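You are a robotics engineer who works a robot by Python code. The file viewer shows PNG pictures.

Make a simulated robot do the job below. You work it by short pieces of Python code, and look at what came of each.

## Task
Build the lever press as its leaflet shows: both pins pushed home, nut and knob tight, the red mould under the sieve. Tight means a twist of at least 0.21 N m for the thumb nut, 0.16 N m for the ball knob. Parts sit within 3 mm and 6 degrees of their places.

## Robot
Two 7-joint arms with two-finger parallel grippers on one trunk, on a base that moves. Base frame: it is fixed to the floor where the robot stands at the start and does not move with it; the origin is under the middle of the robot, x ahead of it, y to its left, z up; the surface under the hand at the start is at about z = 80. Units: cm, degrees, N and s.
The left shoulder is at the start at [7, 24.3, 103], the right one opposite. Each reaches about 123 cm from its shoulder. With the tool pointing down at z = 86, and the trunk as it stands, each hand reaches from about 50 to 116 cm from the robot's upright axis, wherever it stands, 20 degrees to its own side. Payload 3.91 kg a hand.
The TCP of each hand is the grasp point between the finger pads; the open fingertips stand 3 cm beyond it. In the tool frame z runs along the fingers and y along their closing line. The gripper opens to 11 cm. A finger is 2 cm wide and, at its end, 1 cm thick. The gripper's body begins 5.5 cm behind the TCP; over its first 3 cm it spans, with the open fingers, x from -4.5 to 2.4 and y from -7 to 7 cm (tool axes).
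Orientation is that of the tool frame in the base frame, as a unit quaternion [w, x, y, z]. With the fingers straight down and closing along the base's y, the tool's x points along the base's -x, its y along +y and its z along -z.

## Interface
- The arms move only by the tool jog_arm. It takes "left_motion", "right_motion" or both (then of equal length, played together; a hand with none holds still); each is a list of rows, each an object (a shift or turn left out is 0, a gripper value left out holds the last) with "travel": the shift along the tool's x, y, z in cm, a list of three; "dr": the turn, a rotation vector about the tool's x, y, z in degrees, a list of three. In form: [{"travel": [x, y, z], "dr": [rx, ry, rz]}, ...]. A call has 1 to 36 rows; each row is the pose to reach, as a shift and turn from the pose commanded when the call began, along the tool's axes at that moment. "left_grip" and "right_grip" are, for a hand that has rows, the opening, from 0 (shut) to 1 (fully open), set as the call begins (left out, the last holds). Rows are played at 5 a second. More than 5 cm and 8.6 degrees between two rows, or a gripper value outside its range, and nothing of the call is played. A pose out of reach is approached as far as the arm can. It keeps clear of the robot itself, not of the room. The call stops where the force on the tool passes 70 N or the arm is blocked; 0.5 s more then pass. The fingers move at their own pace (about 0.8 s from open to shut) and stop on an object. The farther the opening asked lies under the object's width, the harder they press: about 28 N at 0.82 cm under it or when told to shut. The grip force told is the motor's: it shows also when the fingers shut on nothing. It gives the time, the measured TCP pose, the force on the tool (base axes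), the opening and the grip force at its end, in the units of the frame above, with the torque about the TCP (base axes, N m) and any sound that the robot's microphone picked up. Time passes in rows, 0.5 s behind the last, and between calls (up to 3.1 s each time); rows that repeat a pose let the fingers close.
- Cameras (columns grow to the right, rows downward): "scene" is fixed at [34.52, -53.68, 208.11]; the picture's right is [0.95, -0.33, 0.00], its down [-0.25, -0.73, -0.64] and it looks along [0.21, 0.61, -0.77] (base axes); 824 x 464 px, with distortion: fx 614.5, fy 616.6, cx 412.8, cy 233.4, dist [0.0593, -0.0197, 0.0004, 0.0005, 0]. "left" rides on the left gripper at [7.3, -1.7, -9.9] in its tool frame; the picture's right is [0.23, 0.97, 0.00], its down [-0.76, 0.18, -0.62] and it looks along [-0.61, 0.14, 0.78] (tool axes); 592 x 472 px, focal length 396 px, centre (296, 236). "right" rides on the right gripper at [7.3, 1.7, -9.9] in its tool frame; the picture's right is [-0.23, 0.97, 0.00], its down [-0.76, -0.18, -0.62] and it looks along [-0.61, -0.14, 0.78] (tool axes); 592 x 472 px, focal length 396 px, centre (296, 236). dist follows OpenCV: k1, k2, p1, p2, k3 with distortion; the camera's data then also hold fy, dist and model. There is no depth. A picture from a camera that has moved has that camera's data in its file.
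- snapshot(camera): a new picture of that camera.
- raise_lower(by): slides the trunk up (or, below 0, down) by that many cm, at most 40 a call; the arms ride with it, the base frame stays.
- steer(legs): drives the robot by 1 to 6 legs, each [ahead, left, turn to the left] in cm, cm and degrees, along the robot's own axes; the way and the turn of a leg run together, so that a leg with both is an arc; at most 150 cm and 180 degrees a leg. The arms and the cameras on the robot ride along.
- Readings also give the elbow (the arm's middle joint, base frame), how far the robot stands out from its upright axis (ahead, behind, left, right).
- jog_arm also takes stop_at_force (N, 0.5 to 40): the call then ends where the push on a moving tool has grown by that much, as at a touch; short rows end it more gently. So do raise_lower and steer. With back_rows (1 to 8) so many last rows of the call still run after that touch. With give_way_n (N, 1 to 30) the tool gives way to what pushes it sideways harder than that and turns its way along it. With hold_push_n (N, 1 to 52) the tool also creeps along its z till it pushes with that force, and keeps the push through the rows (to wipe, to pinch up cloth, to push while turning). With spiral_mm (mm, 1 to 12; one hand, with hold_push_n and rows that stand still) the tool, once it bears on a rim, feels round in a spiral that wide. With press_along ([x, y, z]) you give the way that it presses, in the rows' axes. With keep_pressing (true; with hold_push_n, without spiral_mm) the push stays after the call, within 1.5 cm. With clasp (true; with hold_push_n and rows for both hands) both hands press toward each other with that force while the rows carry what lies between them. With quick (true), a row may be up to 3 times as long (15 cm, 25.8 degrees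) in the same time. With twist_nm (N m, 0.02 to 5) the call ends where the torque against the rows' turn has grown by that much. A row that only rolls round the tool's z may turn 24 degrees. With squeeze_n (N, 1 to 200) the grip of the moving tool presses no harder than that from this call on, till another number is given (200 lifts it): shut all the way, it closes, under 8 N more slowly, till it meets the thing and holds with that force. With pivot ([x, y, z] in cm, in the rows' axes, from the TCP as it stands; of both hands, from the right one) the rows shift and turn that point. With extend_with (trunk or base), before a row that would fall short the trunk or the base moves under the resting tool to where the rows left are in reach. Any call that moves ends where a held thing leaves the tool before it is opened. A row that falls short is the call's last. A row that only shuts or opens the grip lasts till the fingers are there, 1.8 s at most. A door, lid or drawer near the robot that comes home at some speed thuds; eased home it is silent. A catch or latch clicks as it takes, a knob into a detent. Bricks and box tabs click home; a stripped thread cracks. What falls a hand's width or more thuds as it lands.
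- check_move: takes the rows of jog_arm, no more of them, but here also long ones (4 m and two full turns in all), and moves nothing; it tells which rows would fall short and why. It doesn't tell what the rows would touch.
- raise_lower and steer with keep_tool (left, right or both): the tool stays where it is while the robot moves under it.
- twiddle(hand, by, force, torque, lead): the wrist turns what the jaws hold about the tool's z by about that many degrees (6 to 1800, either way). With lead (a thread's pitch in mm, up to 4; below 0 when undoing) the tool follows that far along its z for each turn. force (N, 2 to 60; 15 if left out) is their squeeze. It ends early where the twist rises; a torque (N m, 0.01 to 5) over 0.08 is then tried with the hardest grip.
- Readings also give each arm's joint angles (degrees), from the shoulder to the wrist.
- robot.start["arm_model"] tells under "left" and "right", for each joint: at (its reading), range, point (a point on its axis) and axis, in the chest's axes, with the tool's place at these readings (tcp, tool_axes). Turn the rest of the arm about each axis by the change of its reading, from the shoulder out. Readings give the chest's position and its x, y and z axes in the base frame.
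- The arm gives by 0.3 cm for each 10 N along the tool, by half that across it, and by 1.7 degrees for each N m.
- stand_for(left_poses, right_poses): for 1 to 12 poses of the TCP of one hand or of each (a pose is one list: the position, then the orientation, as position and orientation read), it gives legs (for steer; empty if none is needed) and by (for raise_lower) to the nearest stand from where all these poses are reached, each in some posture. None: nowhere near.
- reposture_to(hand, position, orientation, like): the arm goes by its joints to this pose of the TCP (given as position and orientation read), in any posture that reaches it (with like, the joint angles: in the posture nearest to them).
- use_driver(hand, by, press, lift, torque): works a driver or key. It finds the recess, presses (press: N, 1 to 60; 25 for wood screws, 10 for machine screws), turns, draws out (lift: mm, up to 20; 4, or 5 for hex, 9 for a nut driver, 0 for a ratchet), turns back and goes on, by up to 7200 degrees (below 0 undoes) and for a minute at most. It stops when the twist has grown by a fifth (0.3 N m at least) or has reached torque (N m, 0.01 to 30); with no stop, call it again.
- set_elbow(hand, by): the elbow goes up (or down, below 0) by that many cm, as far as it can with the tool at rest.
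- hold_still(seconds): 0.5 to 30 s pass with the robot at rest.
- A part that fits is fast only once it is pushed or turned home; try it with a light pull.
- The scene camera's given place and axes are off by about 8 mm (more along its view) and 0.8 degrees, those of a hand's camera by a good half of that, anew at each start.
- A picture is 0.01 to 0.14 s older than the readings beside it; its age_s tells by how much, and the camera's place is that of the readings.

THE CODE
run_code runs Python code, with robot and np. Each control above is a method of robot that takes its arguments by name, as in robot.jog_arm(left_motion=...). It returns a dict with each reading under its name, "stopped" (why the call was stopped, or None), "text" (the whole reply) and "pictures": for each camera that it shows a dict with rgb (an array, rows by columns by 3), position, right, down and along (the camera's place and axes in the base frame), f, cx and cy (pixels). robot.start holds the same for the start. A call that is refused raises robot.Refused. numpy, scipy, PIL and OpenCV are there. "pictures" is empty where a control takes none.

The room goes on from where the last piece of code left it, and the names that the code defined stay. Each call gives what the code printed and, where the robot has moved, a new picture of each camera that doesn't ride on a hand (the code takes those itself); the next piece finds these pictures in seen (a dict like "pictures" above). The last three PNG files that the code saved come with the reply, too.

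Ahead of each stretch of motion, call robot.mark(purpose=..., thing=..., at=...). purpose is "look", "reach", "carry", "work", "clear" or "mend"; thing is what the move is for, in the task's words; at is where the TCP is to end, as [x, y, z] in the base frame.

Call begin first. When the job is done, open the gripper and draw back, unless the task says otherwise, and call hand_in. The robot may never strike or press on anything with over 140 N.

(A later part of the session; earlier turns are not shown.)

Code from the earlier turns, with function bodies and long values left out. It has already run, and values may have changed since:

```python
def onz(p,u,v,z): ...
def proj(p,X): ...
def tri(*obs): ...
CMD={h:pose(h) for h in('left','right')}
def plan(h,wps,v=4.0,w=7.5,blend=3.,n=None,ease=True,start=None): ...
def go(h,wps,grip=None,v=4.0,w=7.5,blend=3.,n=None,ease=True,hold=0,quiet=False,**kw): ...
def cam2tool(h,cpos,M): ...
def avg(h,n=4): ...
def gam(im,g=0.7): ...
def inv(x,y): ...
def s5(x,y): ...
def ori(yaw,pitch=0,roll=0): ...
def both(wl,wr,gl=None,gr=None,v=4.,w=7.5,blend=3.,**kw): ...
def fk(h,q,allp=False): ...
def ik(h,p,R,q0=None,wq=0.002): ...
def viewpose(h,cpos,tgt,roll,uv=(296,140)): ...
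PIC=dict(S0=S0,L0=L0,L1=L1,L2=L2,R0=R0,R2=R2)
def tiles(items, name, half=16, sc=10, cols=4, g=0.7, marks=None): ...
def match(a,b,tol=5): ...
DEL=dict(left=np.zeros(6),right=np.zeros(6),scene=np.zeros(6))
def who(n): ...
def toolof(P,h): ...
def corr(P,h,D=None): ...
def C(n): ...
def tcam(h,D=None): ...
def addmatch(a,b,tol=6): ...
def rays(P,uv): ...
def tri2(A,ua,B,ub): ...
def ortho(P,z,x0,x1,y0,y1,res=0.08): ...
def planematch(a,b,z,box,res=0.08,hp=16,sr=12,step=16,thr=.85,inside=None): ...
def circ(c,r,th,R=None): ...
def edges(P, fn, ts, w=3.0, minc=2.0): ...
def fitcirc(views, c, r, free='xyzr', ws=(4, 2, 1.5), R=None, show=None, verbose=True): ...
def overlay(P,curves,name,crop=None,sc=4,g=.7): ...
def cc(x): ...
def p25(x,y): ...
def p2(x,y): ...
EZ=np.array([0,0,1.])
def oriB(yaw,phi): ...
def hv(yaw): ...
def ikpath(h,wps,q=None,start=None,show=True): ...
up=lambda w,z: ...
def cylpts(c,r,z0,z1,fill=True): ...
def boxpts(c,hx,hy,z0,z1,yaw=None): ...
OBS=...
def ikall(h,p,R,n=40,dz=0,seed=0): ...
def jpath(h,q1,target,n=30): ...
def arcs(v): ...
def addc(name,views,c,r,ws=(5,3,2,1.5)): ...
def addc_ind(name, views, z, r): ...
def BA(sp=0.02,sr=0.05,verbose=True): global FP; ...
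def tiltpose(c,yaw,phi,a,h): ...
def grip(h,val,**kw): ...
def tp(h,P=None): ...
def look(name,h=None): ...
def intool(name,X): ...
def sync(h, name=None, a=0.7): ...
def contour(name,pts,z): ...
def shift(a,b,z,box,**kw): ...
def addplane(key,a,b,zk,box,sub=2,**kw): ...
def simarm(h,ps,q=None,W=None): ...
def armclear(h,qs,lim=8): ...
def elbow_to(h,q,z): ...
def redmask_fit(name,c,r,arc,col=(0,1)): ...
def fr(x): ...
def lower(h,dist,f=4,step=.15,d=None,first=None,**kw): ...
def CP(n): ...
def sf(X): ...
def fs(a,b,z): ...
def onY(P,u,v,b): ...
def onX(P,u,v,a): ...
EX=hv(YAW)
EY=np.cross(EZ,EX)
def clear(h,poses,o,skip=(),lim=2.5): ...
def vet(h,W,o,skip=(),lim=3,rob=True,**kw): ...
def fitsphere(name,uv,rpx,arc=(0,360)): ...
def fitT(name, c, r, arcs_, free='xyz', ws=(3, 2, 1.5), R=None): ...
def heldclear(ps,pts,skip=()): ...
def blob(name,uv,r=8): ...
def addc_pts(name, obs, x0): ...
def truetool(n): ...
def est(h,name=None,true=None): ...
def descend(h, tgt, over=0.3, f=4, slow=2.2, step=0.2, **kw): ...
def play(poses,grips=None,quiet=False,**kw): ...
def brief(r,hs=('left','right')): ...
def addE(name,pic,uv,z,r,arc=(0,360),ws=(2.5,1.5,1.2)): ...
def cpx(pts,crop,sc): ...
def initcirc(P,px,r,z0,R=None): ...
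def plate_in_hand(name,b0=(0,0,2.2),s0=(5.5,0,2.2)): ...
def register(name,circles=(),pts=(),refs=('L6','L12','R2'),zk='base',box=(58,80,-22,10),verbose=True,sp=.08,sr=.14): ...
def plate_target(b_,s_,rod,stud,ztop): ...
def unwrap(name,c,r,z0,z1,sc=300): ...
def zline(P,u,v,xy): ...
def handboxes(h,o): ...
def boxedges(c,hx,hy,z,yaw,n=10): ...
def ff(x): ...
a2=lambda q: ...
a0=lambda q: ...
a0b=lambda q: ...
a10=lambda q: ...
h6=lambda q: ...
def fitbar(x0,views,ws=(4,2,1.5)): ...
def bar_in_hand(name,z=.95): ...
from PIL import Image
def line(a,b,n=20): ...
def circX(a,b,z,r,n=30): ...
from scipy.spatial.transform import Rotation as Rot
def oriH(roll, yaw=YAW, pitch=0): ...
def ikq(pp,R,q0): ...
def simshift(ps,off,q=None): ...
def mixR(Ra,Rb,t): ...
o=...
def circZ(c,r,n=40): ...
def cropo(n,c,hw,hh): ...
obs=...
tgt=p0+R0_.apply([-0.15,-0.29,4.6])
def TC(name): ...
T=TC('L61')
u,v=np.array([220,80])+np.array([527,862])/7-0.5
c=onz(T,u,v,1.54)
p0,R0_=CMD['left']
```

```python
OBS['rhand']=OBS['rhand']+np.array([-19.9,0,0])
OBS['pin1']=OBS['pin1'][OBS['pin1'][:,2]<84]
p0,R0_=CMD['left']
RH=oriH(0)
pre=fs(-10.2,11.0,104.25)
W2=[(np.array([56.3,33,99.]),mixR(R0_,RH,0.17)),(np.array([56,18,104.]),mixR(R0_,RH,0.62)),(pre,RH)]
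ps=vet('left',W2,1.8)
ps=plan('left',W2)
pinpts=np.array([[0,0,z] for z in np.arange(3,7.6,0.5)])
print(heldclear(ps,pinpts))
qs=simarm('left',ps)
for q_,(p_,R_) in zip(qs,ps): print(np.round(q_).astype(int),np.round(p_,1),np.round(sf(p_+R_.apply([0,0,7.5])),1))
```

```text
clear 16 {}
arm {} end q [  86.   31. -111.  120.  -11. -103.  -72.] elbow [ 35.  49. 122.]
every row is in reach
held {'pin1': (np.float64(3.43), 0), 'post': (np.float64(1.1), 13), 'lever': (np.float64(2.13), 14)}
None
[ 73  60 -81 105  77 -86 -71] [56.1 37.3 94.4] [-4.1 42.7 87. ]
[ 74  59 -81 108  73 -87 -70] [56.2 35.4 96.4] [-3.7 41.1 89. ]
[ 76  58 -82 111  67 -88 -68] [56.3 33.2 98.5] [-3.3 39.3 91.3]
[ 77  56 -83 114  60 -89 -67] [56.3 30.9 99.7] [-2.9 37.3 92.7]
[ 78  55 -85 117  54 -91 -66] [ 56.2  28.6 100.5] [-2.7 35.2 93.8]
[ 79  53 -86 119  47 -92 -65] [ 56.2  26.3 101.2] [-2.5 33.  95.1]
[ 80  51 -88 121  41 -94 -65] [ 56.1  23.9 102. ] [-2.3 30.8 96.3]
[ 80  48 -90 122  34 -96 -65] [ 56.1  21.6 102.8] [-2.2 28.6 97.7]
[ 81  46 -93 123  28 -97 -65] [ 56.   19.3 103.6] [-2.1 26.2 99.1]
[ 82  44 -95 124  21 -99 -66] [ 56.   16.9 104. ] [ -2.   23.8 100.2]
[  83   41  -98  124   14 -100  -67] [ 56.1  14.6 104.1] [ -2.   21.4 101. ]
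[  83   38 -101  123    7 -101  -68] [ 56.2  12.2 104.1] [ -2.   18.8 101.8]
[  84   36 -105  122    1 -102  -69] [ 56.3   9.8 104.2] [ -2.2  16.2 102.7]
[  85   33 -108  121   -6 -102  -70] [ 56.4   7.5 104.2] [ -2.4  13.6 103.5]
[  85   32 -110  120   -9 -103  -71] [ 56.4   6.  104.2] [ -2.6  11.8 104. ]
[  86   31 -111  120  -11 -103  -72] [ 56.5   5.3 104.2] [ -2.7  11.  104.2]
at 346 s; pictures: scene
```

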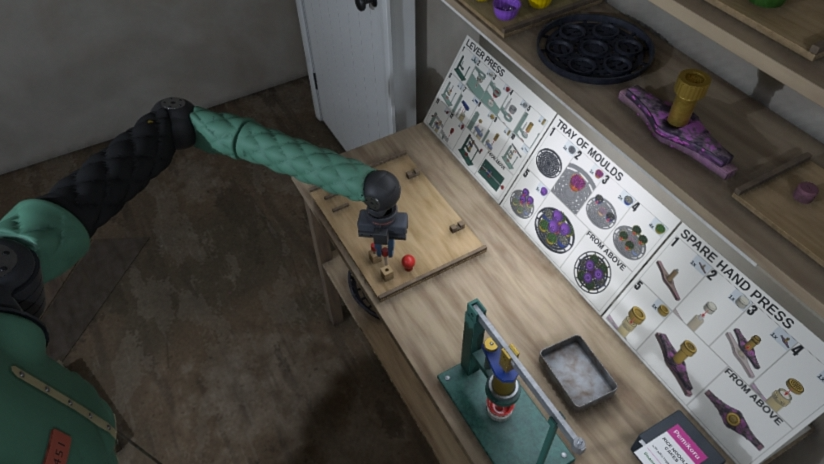

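```python
W2=[(np.array([55.8,33,99.]),mixR(R0_,RH,0.18)),(np.array([53.8,16,104.]),mixR(R0_,RH,0.72)),(pre,RH)]
vet('left',W2,1.8); ps=plan('left',W2); heldclear(ps,pinpts)
r=go('left',W2)
look('L64'); look('R36')
for n in ['L64','R36']:
    a=np.array(Image.fromarray(PIC[n]['rgb']).resize((1184,944),Image.LANCZOS))/255
    Image.fromarray((a**0.7*255).astype('uint8')).save(n+'_v.png')
```

```text
clear 16 {}
arm {} end q [  85.   31. -110.  120.  -12. -103.  -72.] elbow [ 35.  49. 121.]
every row is in reach
held {'pin1': (np.float64(3.39), 0), 'post': (np.float64(1.31), 15), 'lever': (np.float64(2.21), 15)}
left p [ 56.41   5.14 104.09] ypr [-148.04   89.82   21.17] F [-0.6, 0.1, -0.2] M [0.03, 0.03, 0.02] open 1.63 gf 27.8 J [84.2, 31.1, -110.0, 119.6, -12.6, -102.2, -72.3] elb [34.73, 48.98, 120.46]
L64 pic-cmd [-0.16  0.   -0.13] [ 0.02  0.24 -0.38] read-cmd [-0.06 -0.12 -0.16] [-0.1   0.15 -0.26]
R36 pic-cmd [-0.12 -0.18 -0.  ] [ 0.18  0.12 -0.05] read-cmd [-0.19 -0.15  0.05] [ 0.18 -0.08 -0.01]
at 350 s; pictures: scene, L64_v.png, R36_v.png
```

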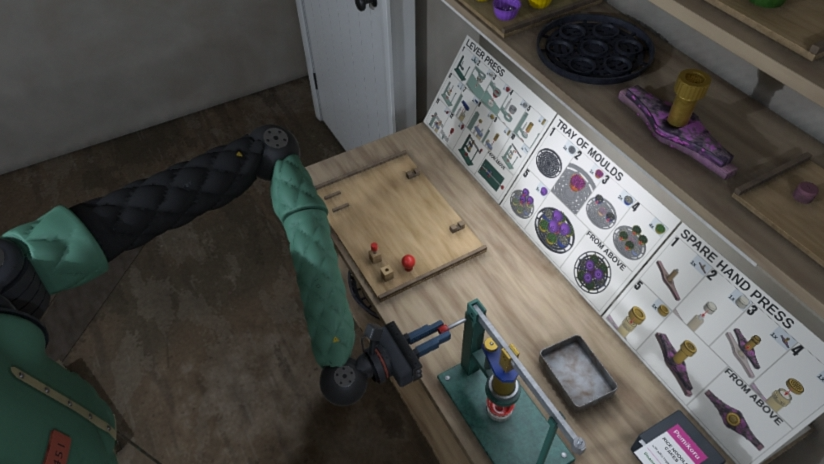

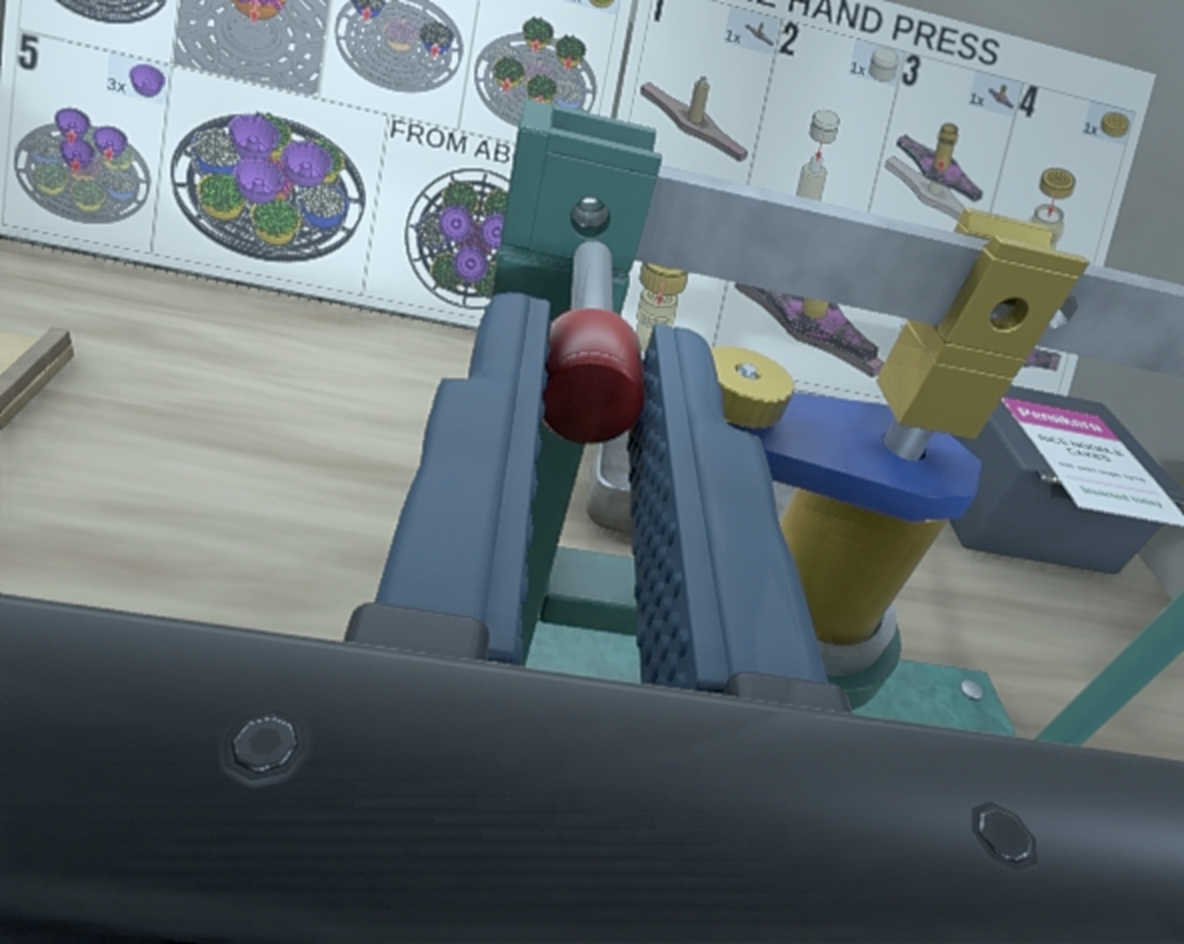

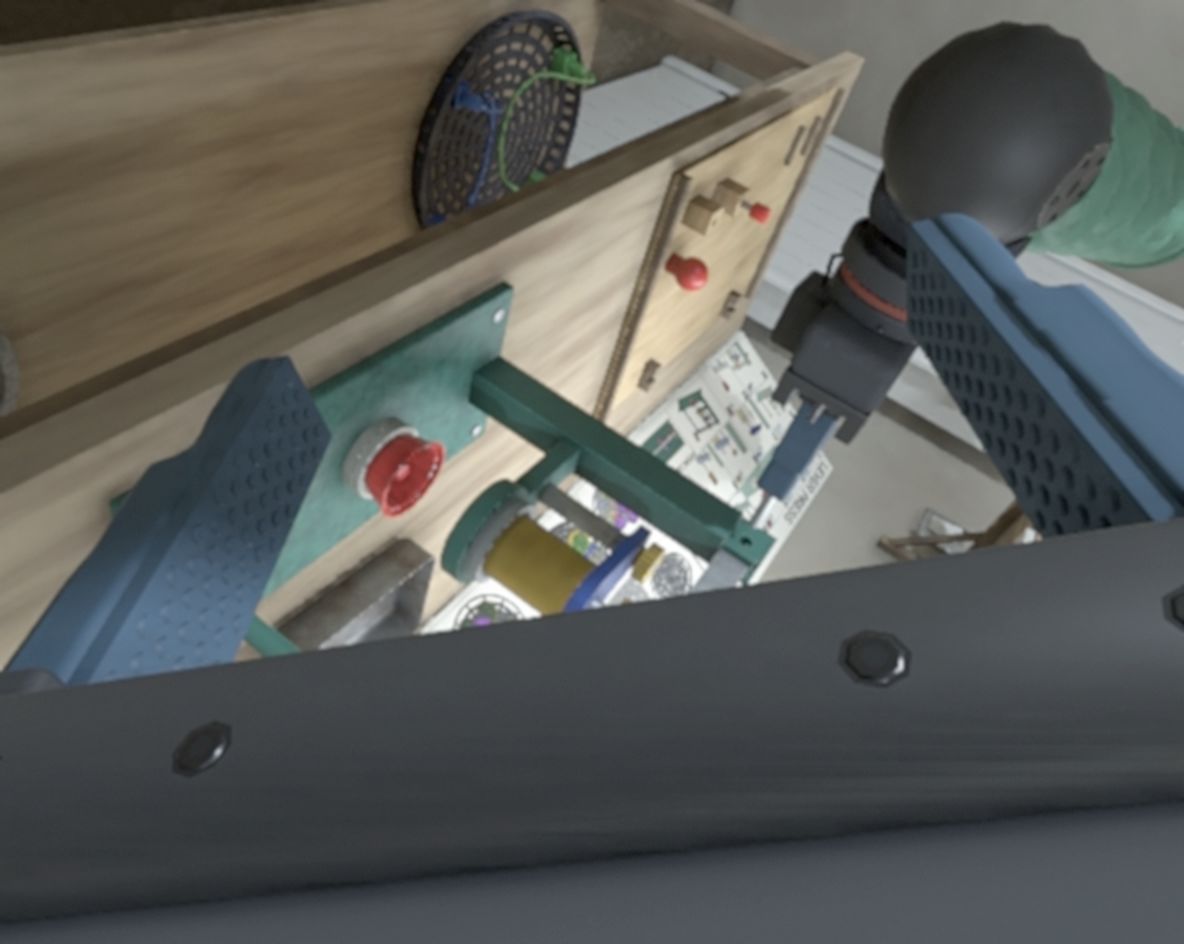

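```python
P=C('L64')
cv=[circX(-1.2,11,104.25,0.43),line(fs(-1.2,9.72,106),fs(-1.2,12.93,106)),line(fs(-1.2,9.72,103),fs(-1.2,9.72,106)),line(fs(-1.2,12.93,103),fs(-1.2,12.93,106)),line(fs(-1.2,9.72,103),fs(-1.2,12.93,103))]
overlay(P,cv,'ov1.png',crop=(240,45,345,175),sc=9,g=0.6)
cv=[circX(-1.3,0,104.25,0.43),line(fs(-1.3,-1.18,105.7),fs(-1.3,1.18,105.7)),line(fs(-1.3,-1.18,101),fs(-1.3,-1.18,105.7)),line(fs(-1.3,1.18,101),fs(-1.3,1.18,105.7))]
overlay(P,cv,'ov2.png',crop=(440,95,560,225),sc=8,g=0.8)
overlay(C('R36'),[circX(-1.2,11,104.25,0.43)],'ov3.png',crop=(350,220,410,295),sc=14,g=0.7)
```

```text
at 350 s; pictures: ov1.png, ov2.png, ov3.png
```

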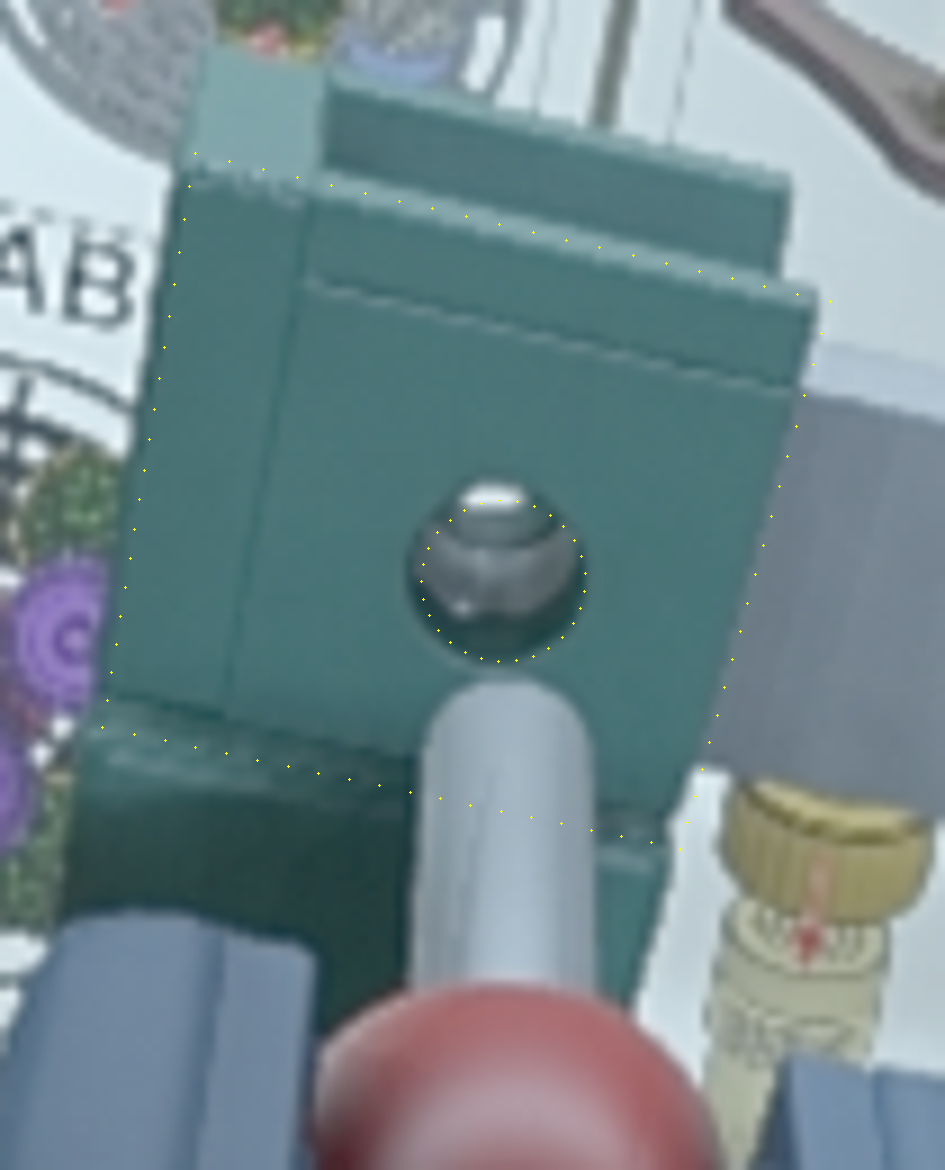

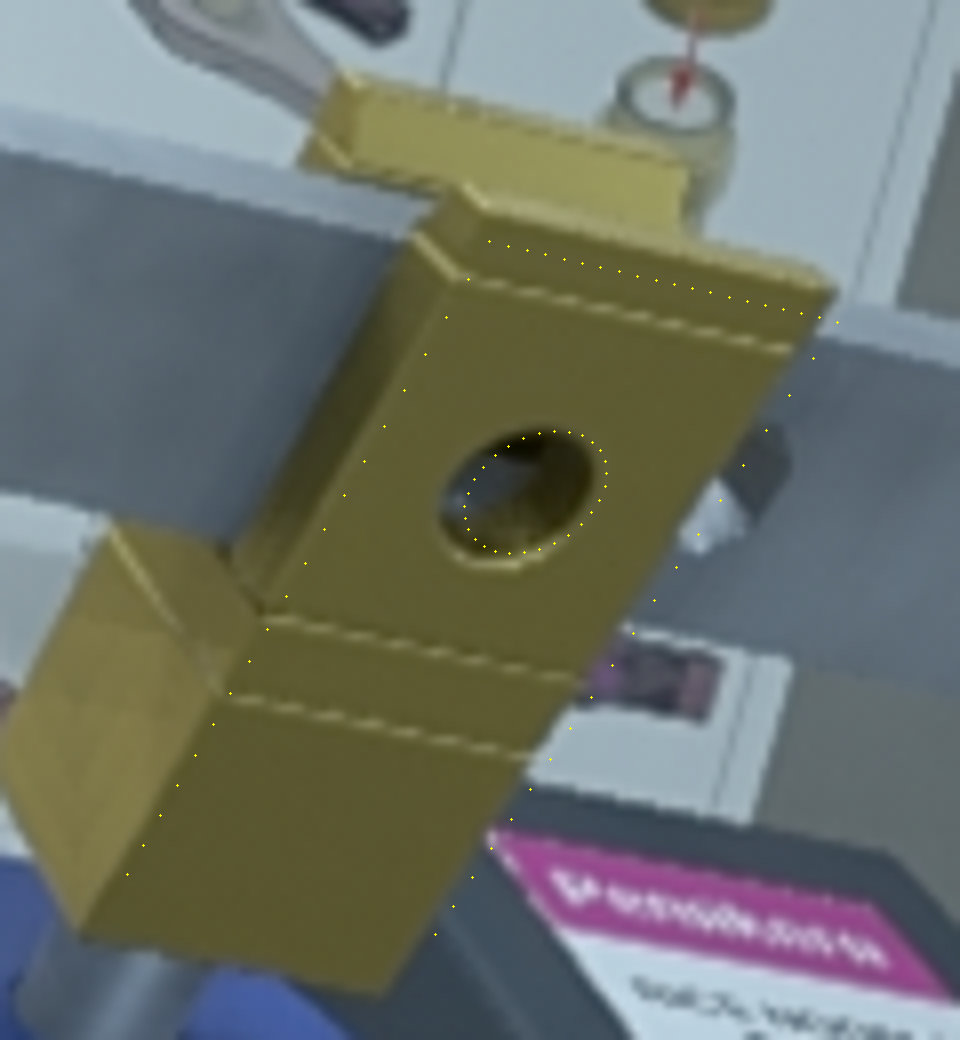

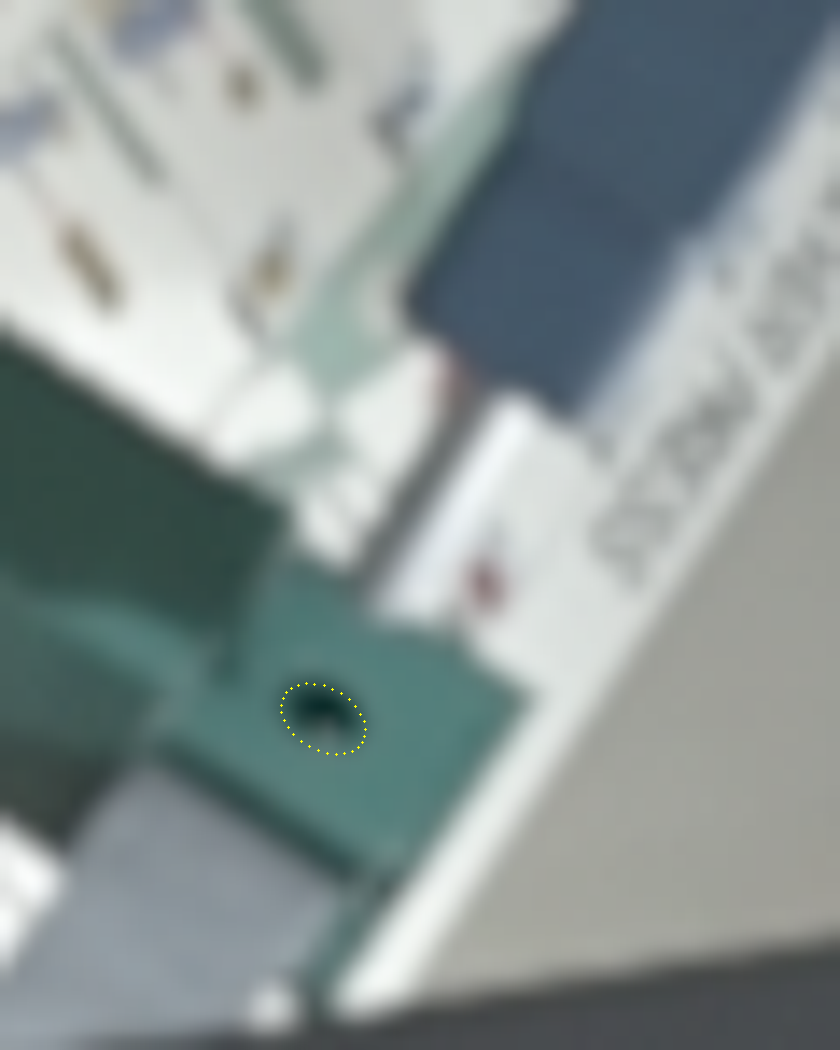

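```python
from scipy.ndimage import map_coordinates, gaussian_filter
def prj(P,X):
    X=np.atleast_2d(X); return np.array([np.ravel(proj(P,x))[:2] for x in X])
def pincurves(x):
    # x: head-top centre (3), lean x,y (deg), total length
    c=np.array(x[:3]); R=Rot.from_euler('yx',[x[3],-x[4]],degrees=True)
    t=np.linspace(0,2*np.pi,40)
    def ci(z,r): return c+R.apply(np.c_[r*np.cos(t),r*np.sin(t),np.full(40,z)])
    return [ci(0,0.78),ci(0.12,0.9),ci(1.68,0.9),ci(3.0,0.4),ci(x[5]-0.3,0.4),ci(x[5],0.25)]
T=TC('L64')
x=[0.0,0.02,1.48,0,0,6.0]
overlay(T,pincurves(x),'ov1.png',crop=(255,105,340,230),sc=9,g=0.6)
p,R=truetool('L64')
cw=[p+R.apply(c) for c in pincurves(x)]
fing=[p+R.apply(line(np.array([0.95,0.85,2.93]),np.array([0.95,0.85,-2]))),p+R.apply(line(np.array([-0.95,0.85,2.93]),np.array([-0.95,0.85,-2]))),p+R.apply(line(np.array([-0.95,1.85,2.93]),np.array([0.95,1.85,2.93])))]
overlay(C('R36'),cw+fing+[circX(-1.2,11,104.28,0.47)],'ov3.png',crop=(355,220,415,285),sc=16,g=1.0)
s=robot.snapshot(camera='scene'); PIC['S64']=s['pictures']['scene']
print([k for k in PIC if k[0] not in 'LR'])
overlay(C('S64'),cw+fing+[circX(-1.2,11,104.28,0.47),line(fs(-1.2,9.72,106),fs(-1.2,12.93,106))],'ov2.png',crop=(425,295,495,350),sc=14,g=0.7)
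```

```text
['S0', 'S1', 'S64']
at 350 s; pictures: ov1.png, ov3.png, ov2.png
```

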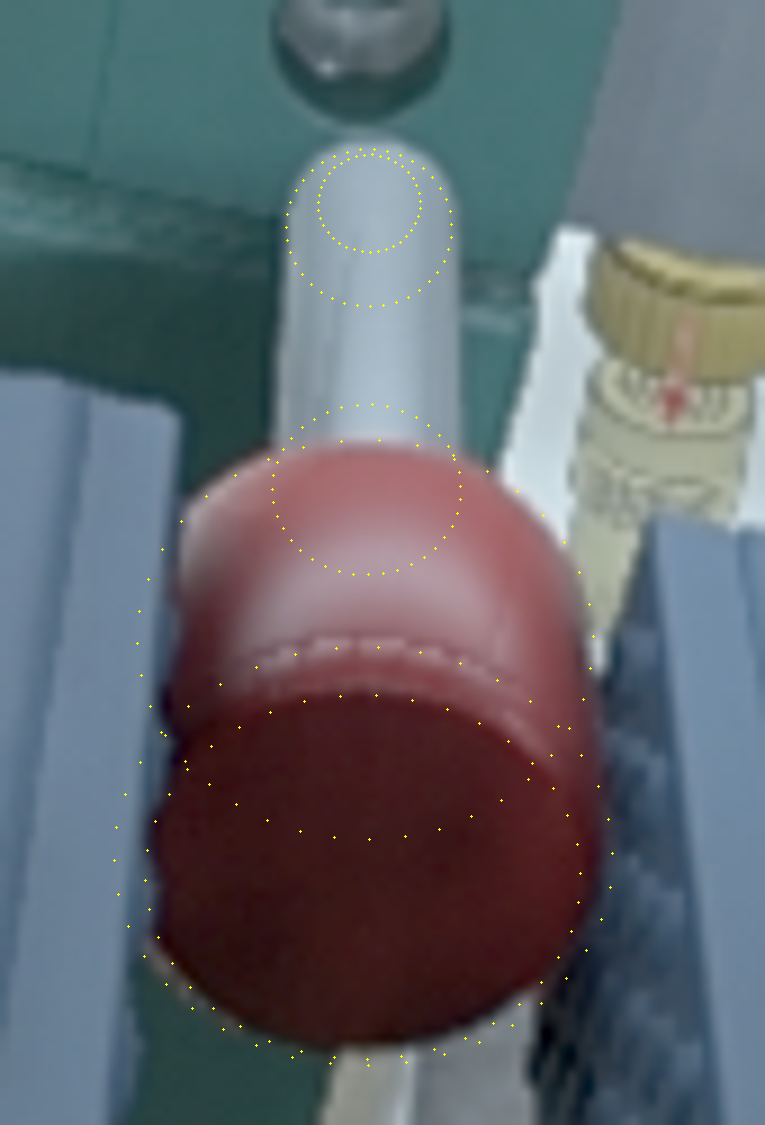

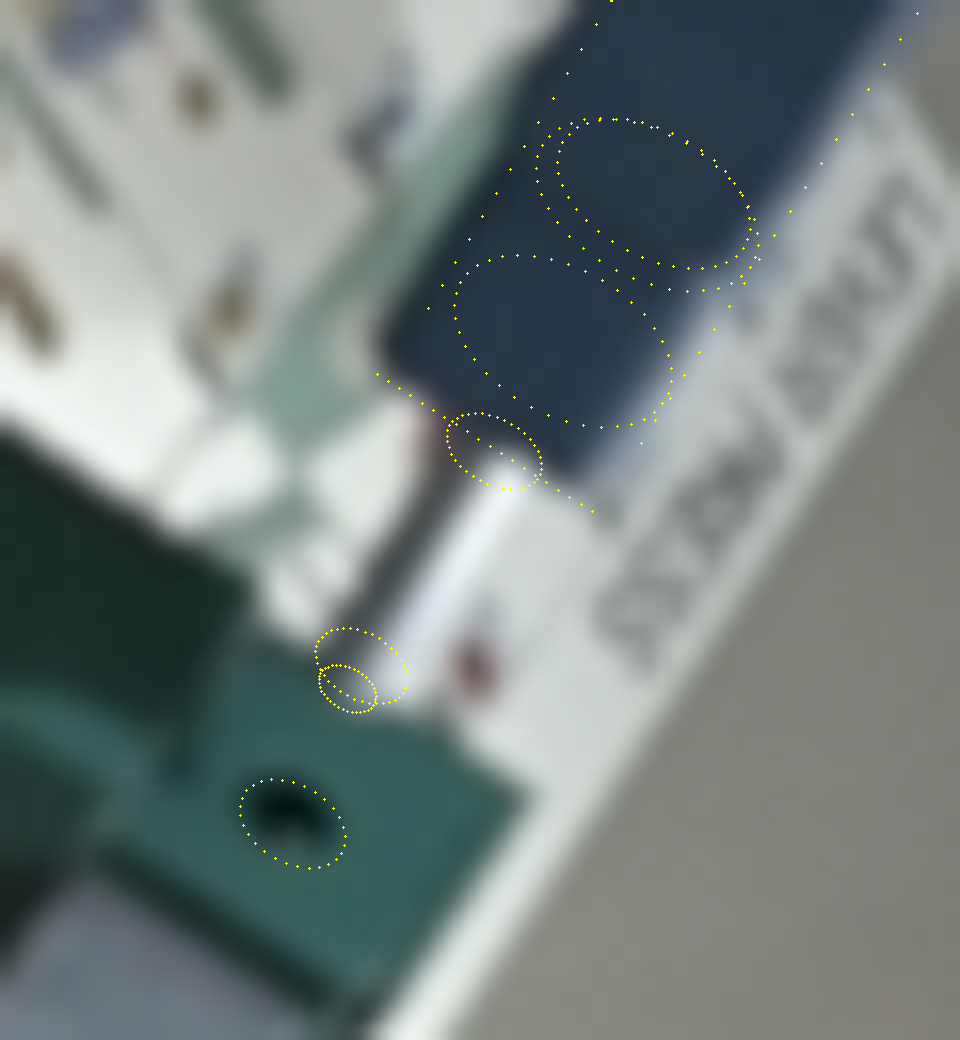

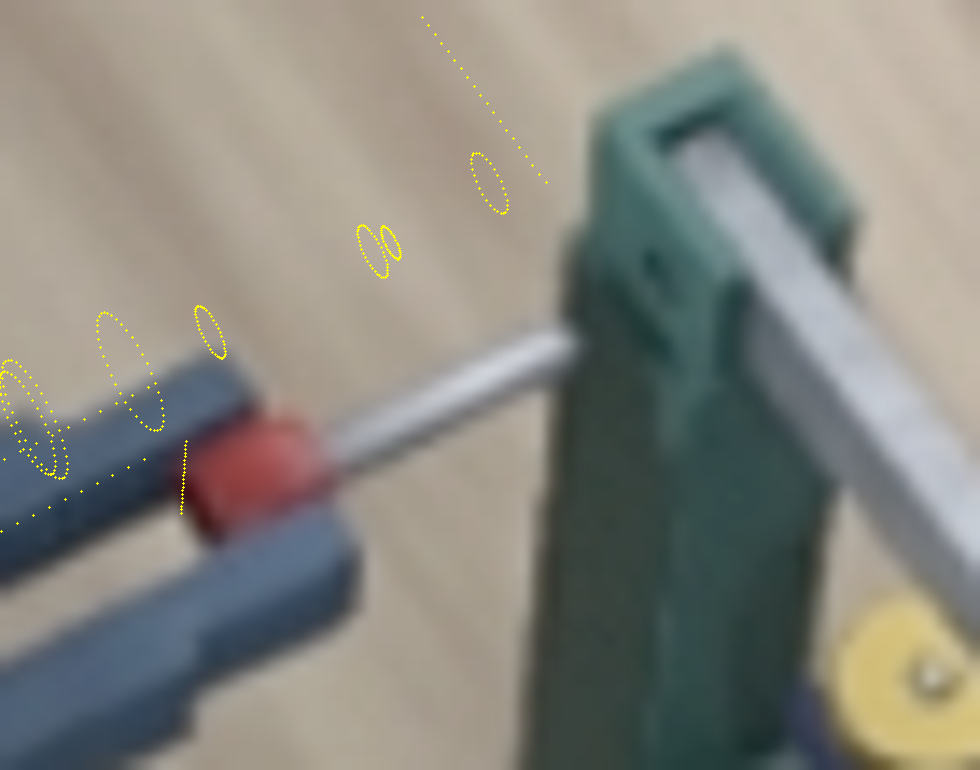

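```python
def holeT(name,Y0,X0=-1.2,z0=104.28,r=0.47,arcs_=(0,360),show=None):
    p,R=truetool(name); c=R.inv().apply(fs(X0,Y0,z0)-p)
    T=TC(name)
    o=fitT(name,c,r,arcs_,free='xyr')
    return o
o=holeT('L64',11.05); print(o)
p,R=truetool('L64'); print(sf(p), (RH.inv()*R).as_rotvec(degrees=True))
c=np.array(o[0] if isinstance(o,tuple) else o[:3]); rr=o[1] if isinstance(o,tuple) else o[3]
print(sf(p+R.apply(c)))
x=[0.0,0.02,1.5,0.6,0.1,6.1]
overlay(TC('L64'),pincurves(x)[3:]+[circZ(c,rr)],'ov1.png',crop=(270,90,325,160),sc=15,g=0.8)
```

```text
Traceback (most recent call last):
  File "code130", line 6, in <module>
    o=holeT('L64',11.05); print(o)
  File "code130", line 4, in holeT
    o=fitT(name,c,r,arcs_,free='xyr')
  File "code49", line 12, in fitT
    return fitcirc([(P,a) for a in arcs_],c,r,free,ws=ws,R=R,show=name+' tool'),P
           ~~~~~~~^^^^^^^^^^^^^^^^^^^^^^^^^^^^^^^^^^^^^^^^^^^^^^^^^^^^^^^^^^^^^
  File "code16", line 29, in fitcirc
    E=[edges(P,lambda t:circ(x[:3],x[3],t,R),np.radians(np.linspace(a[0],a[1],max(12,int((a[1]-a[0])/4)),endpoint=False)),w) for P,a in V]
                                                                    ~^^^
TypeError: 'int' object is not subscriptable
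at 350 s; pictures: none, as the robot has not moved
```

```python
def holeT(name,Y0,X0=-1.2,z0=104.28,r=0.47,arcs_=[(0,360)],free='xyr',ws=(2.5,1.5,1.2)):
    p,R=truetool(name); c=R.inv().apply(fs(X0,Y0,z0)-p)
    return fitT(name,c,r,arcs_,free=free,ws=ws)[0]
o=holeT('L64',11.05); print(o)
p,R=truetool('L64'); print(sf(p), (RH.inv()*R).as_rotvec(degrees=True))
c=np.array(o[:3]); rr=o[3]
print(sf(p+R.apply(c)))
x=[0.0,0.02,1.5,0.6,0.1,6.1]
overlay(TC('L64'),pincurves(x)[3:]+[circZ(c,rr)],'ov1.png',crop=(270,90,325,160),sc=15,g=0.8)
```

```text
L64 tool circle [0.191, -0.074, 9.157, 0.471] med res 0.22 90
[ 0.19 -0.07  9.16  0.47]
[-10.36  11.03 104.12] [-0.38 -0.23  0.06]
[ -1.2   11.04 104.27]
at 350 s; pictures: ov1.png
```

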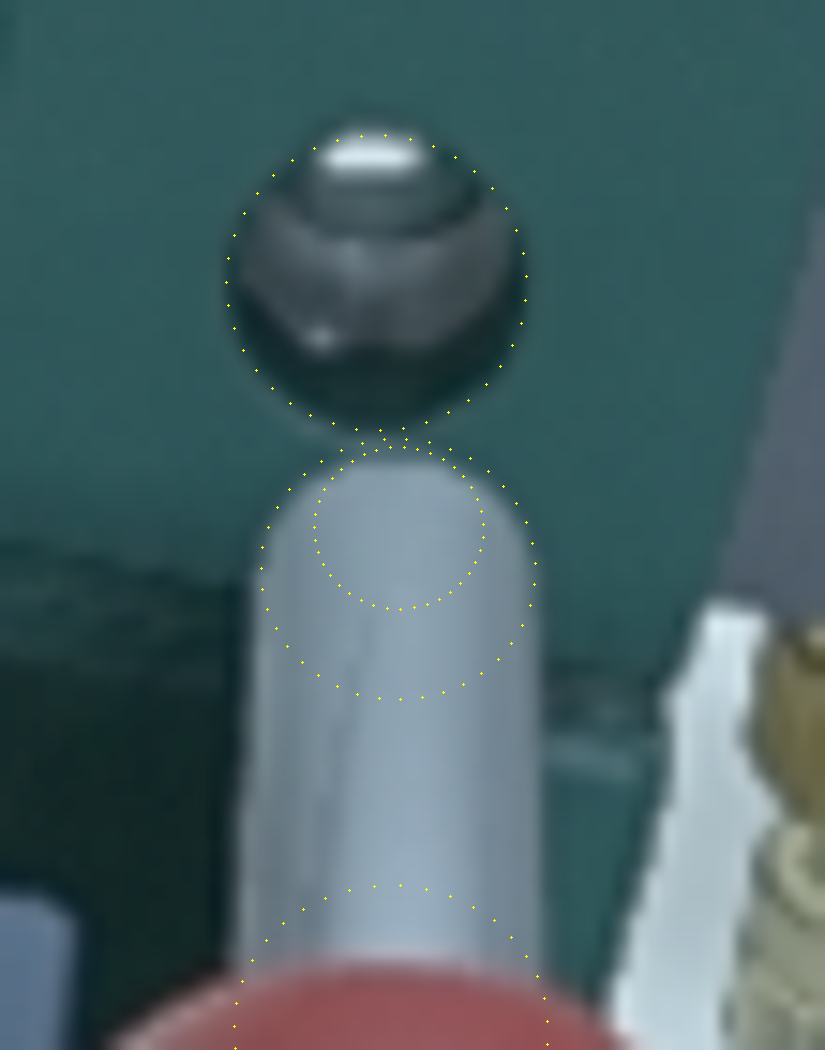

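```python
tipT=np.array([0.03,0.03,7.55])
def corrected(name,tip_des,R_des,tipT):
    p,R=truetool(name); pc,Rc=CMD['left']
    p_des=tip_des-R_des.apply(tipT)
    return (pc+(p_des-p), R_des*R.inv()*Rc)
HP=fs(-1.2,11.04,104.27)
tg=corrected('L64',HP-0.35*EX,RH,tipT)
robot.mark(purpose='carry',thing='first red-headed pin',at=[float(x) for x in tg[0]])
p0,R0_=CMD['left']
ps=[(p0+(tg[0]-p0)*a+( (tg[0]-p0)-((tg[0]-p0)@EX)*EX)*(b-a),mixR(R0_,tg[1],b)) for a,b in [(0.25,0.4),(0.55,0.8),(0.82,1),(1,1)]]
r=play({'left':ps},stop_at_force=4)
look('L65')
o=holeT('L65',11.04,arcs_=[(-100,100)],free='xy'); print(o)
p,R=truetool('L65'); print(sf(p), (RH.inv()*R).as_rotvec(degrees=True))
x=[0.0,0.02,1.5,0.3,0.1,6.05]
overlay(TC('L65'),pincurves(x)[3:]+[circZ(o[:3],o[3])],'ov1.png',crop=(270,90,325,160),sc=15,g=0.8)
```

```text
left p [ 57.67   5.35 104.18] ypr [-39.36  89.66 129.36] F [-0.4, -0.1, 0.4] M [0.03, 0.01, 0.01] open 1.63 gf 28.0 J [85.0, 30.8, -110.3, 118.2, -12.0, -101.5, -71.5] elb [35.01, 49.1, 121.07]
L65 pic-cmd [ 0.03 -0.16 -0.1 ] [-0.11  0.13 -0.1 ] read-cmd [-0.03 -0.19 -0.19] [-0.2  -0.03 -0.15]
L65 tool circle [0.029, -0.101, 7.741, 0.47] med res 0.19 50
[ 0.03 -0.1   7.74  0.47]
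[ -8.94  10.88 104.27] [ 0.28  0.08 -0.14]
at 352 s; pictures: scene, ov1.png
```

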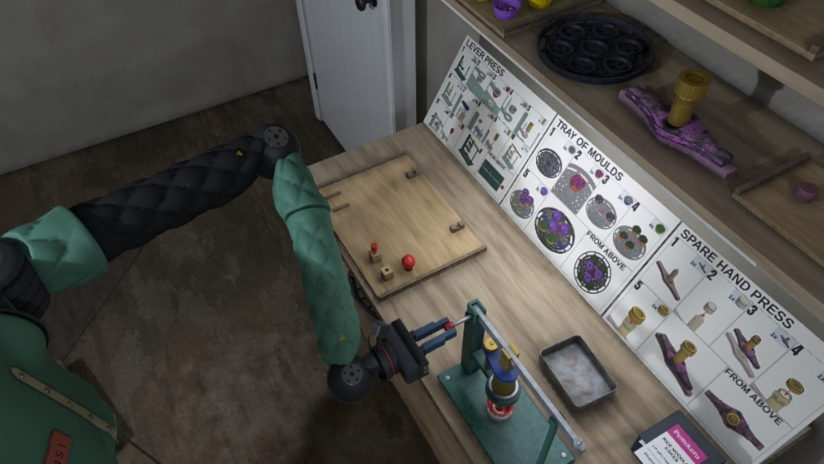

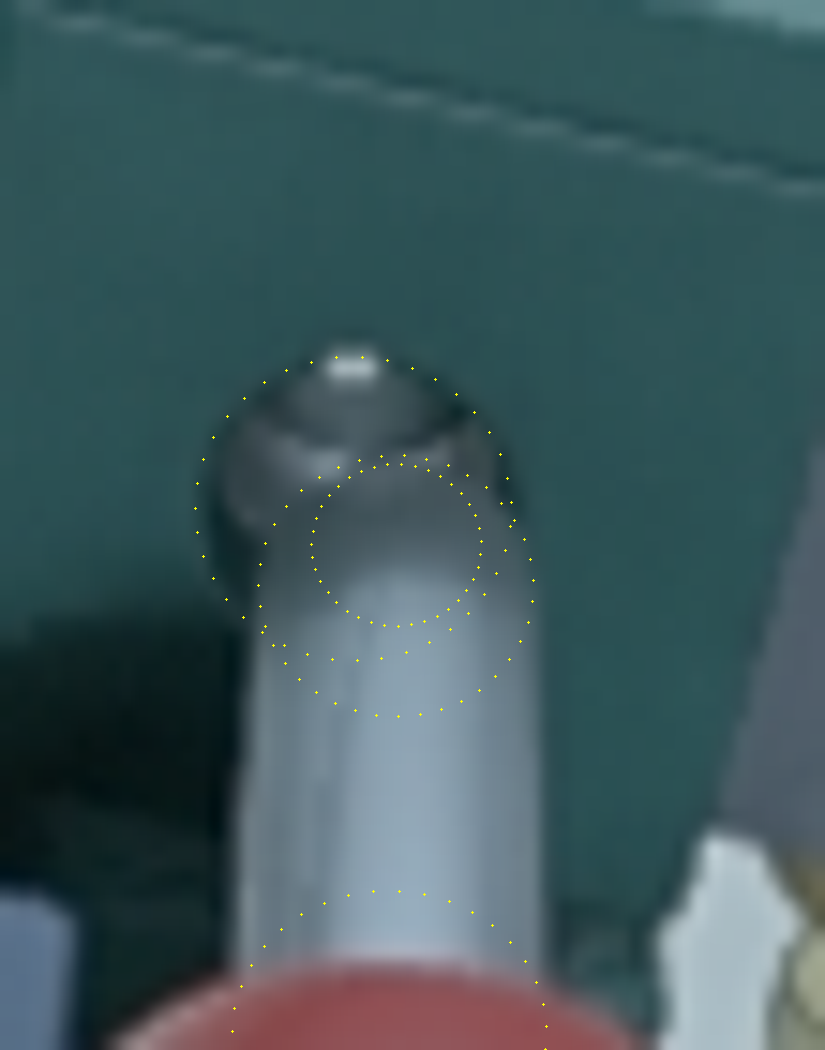

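```python
p0,R0_=CMD['left']
robot.mark(purpose='work',thing='first red-headed pin into the post',at=[float(x) for x in p0+4.44*EX])
ds=[0.02,0.1,0.22,0.36,0.52,0.7,0.9,1.1,1.35,1.6,1.85,2.1,2.35,2.6,2.85,3.1,3.35,3.6,3.8,4.0,4.2,4.35,4.5,4.65]
ps=[(p0+EX*d+EY*0.13,R0_) for d in ds]
r=play({'left':ps},stop_at_force=8)
F=np.array(r['left_ft_force']); print('F stand',F@EX,F@EY,F[2], 'travel',(CMD['left'][0]-p0)@EX, r.get('sound'))
print([l for l in r['text'].split('\n') if 'sound' in l.lower() or 'heard' in l.lower()])
look('L66'); look('R37')
p,R=truetool('L66'); print(sf(p), (RH.inv()*R).as_rotvec(degrees=True))
overlay(TC('L66'),pincurves(x)[:3],'ov1.png',crop=(230,70,360,230),sc=7,g=0.7)
overlay(C('R37'),[circX(-1.2,11,104.28,0.47)],'ov3.png',crop=(350,230,410,295),sc=14,g=0.7)
```

```text
left p [ 62.16   6.26 104.15] ypr [-57.83  89.82 110.96] F [-2.9, -1.3, -1.2] M [-0.02, 0.1, -0.02] open 1.63 gf 28.6 J [85.2, 31.4, -109.3, 113.5, -11.6, -96.0, -71.4] elb [34.75, 49.69, 121.18]
F stand -3.0954000826653703 -0.7200682802590447 -1.2 travel 4.650000000000001 None
[]
L66 pic-cmd [-0.24 -0.07 -0.14] [-0.    0.18 -0.19] read-cmd [-0.08 -0.3  -0.22] [-0.13  0.14 -0.23]
R37 pic-cmd [-0.13 -0.19 -0.01] [ 0.19  0.12 -0.05] read-cmd [-0.2  -0.16  0.05] [ 0.18 -0.08 -0.01]
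[ -4.54  11.14 104.23] [ 0.19  0.05 -0.03]
at 357 s; pictures: scene, ov1.png, ov3.png
```

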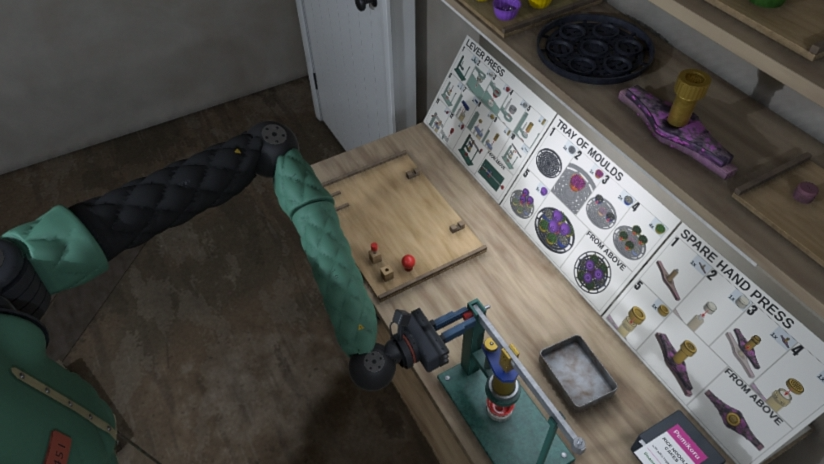

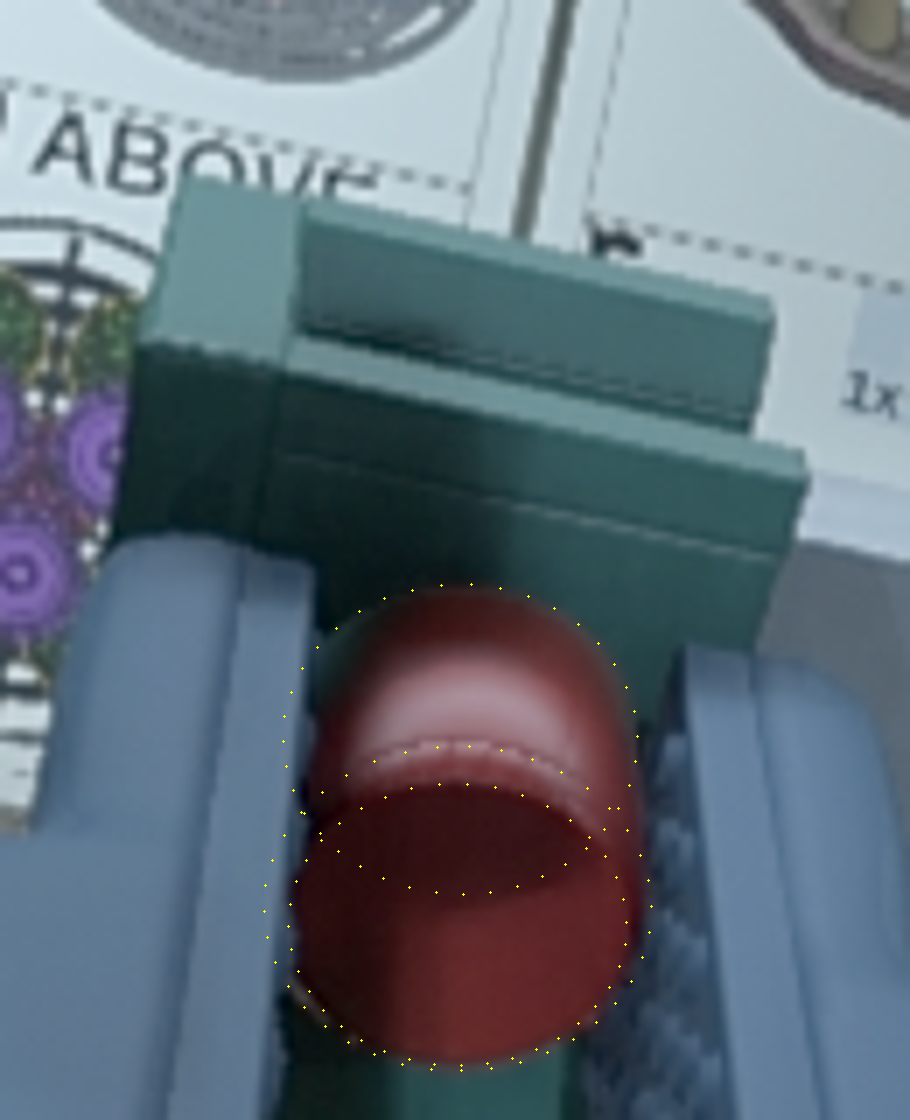

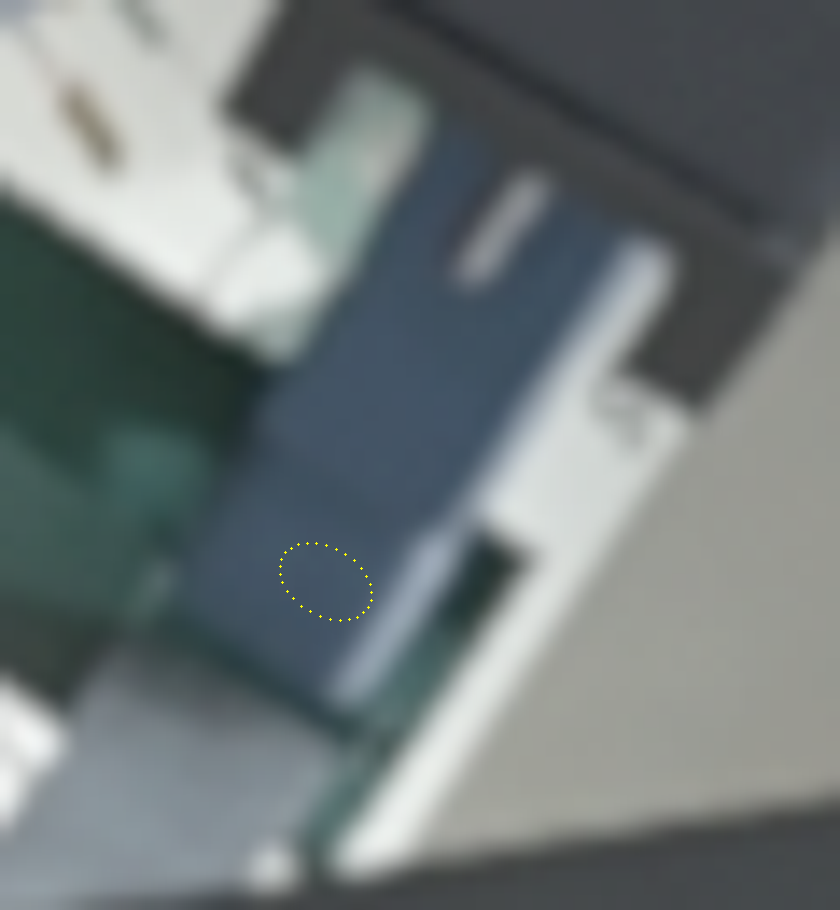

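```python
p0,R0_=CMD['left']
ps=[(p0+EX*d,R0_) for d in np.arange(0.1,1.61,0.1)]
r=play({'left':ps},stop_at_force=23)
F=np.array(r['left_ft_force']); print('F stand',F@EX,F@EY,F[2], 'travel',(CMD['left'][0]-p0)@EX)
print({k:v for k,v in r.items() if k not in ('text','pictures') and not k.startswith(('right','left','chest'))})
print(r['text'][-400:])
look('L67')
p,R=truetool('L67'); print(sf(p), (RH.inv()*R).as_rotvec(degrees=True))
overlay(TC('L67'),pincurves(x)[:3],'ov1.png',crop=(230,70,360,230),sc=7,g=0.7)
```

```text
code134:3: UserWarning: Gimbal lock detected. Setting third angle to zero since it is not possible to uniquely determine all angles.
  r=play({'left':ps},stop_at_force=23)
left p [ 63.31   6.75 104.37] ypr [-168.8   90.     0. ] F [-17.9, 2.1, 2.0] M [0.04, 0.01, -0.05] open 1.63 gf 28.3 J [85.4, 31.3, -109.6, 111.8, -11.4, -94.4, -70.9] elb [34.61, 49.42, 121.59]
F stand -17.165641660781034 5.491880039991629 2.0 travel 1.5999999999999972
{'stopped': None, 'time_s': 360.4, 'trunk travel left (down, up)': [-71.0, 23.0], 'robot x, y, heading': [-19.83, -0.03, -0.1], 'stands out': [86.6, 27.0, 58.0, 62.5]}
angles: [15.2, 32.6, 3.5, 117.8, -81.5, 100.8, -171.6]
right_elbow: [2.66, -53.46, 83.94]
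left joints allow a turn about the tool's z of: [130.0, -310.0]
trunk travel left (down, up): [-71.0, 23.0]
robot x, y, heading: [-19.83, -0.03, -0.1]
stands out: [86.6, 27.0, 58.0, 62.5]
chest position: [-19.06, -0.13, 126.56]
chest axes: [[1.0, 0.0001, -0.0068], [-0.0001, 1.0, 0.001], [0.0068, -0.001, 1.0]]
L67 pic-cmd [-0.54 -0.11  0.02] [-0.    0.13 -0.25] read-cmd [-0.5  -0.11 -0.  ] [ 0.02  0.24 -0.24]
[ -3.24  11.16 104.39] [ 0.13  0.1  -0.04]
at 360 s; pictures: scene, ov1.png
```

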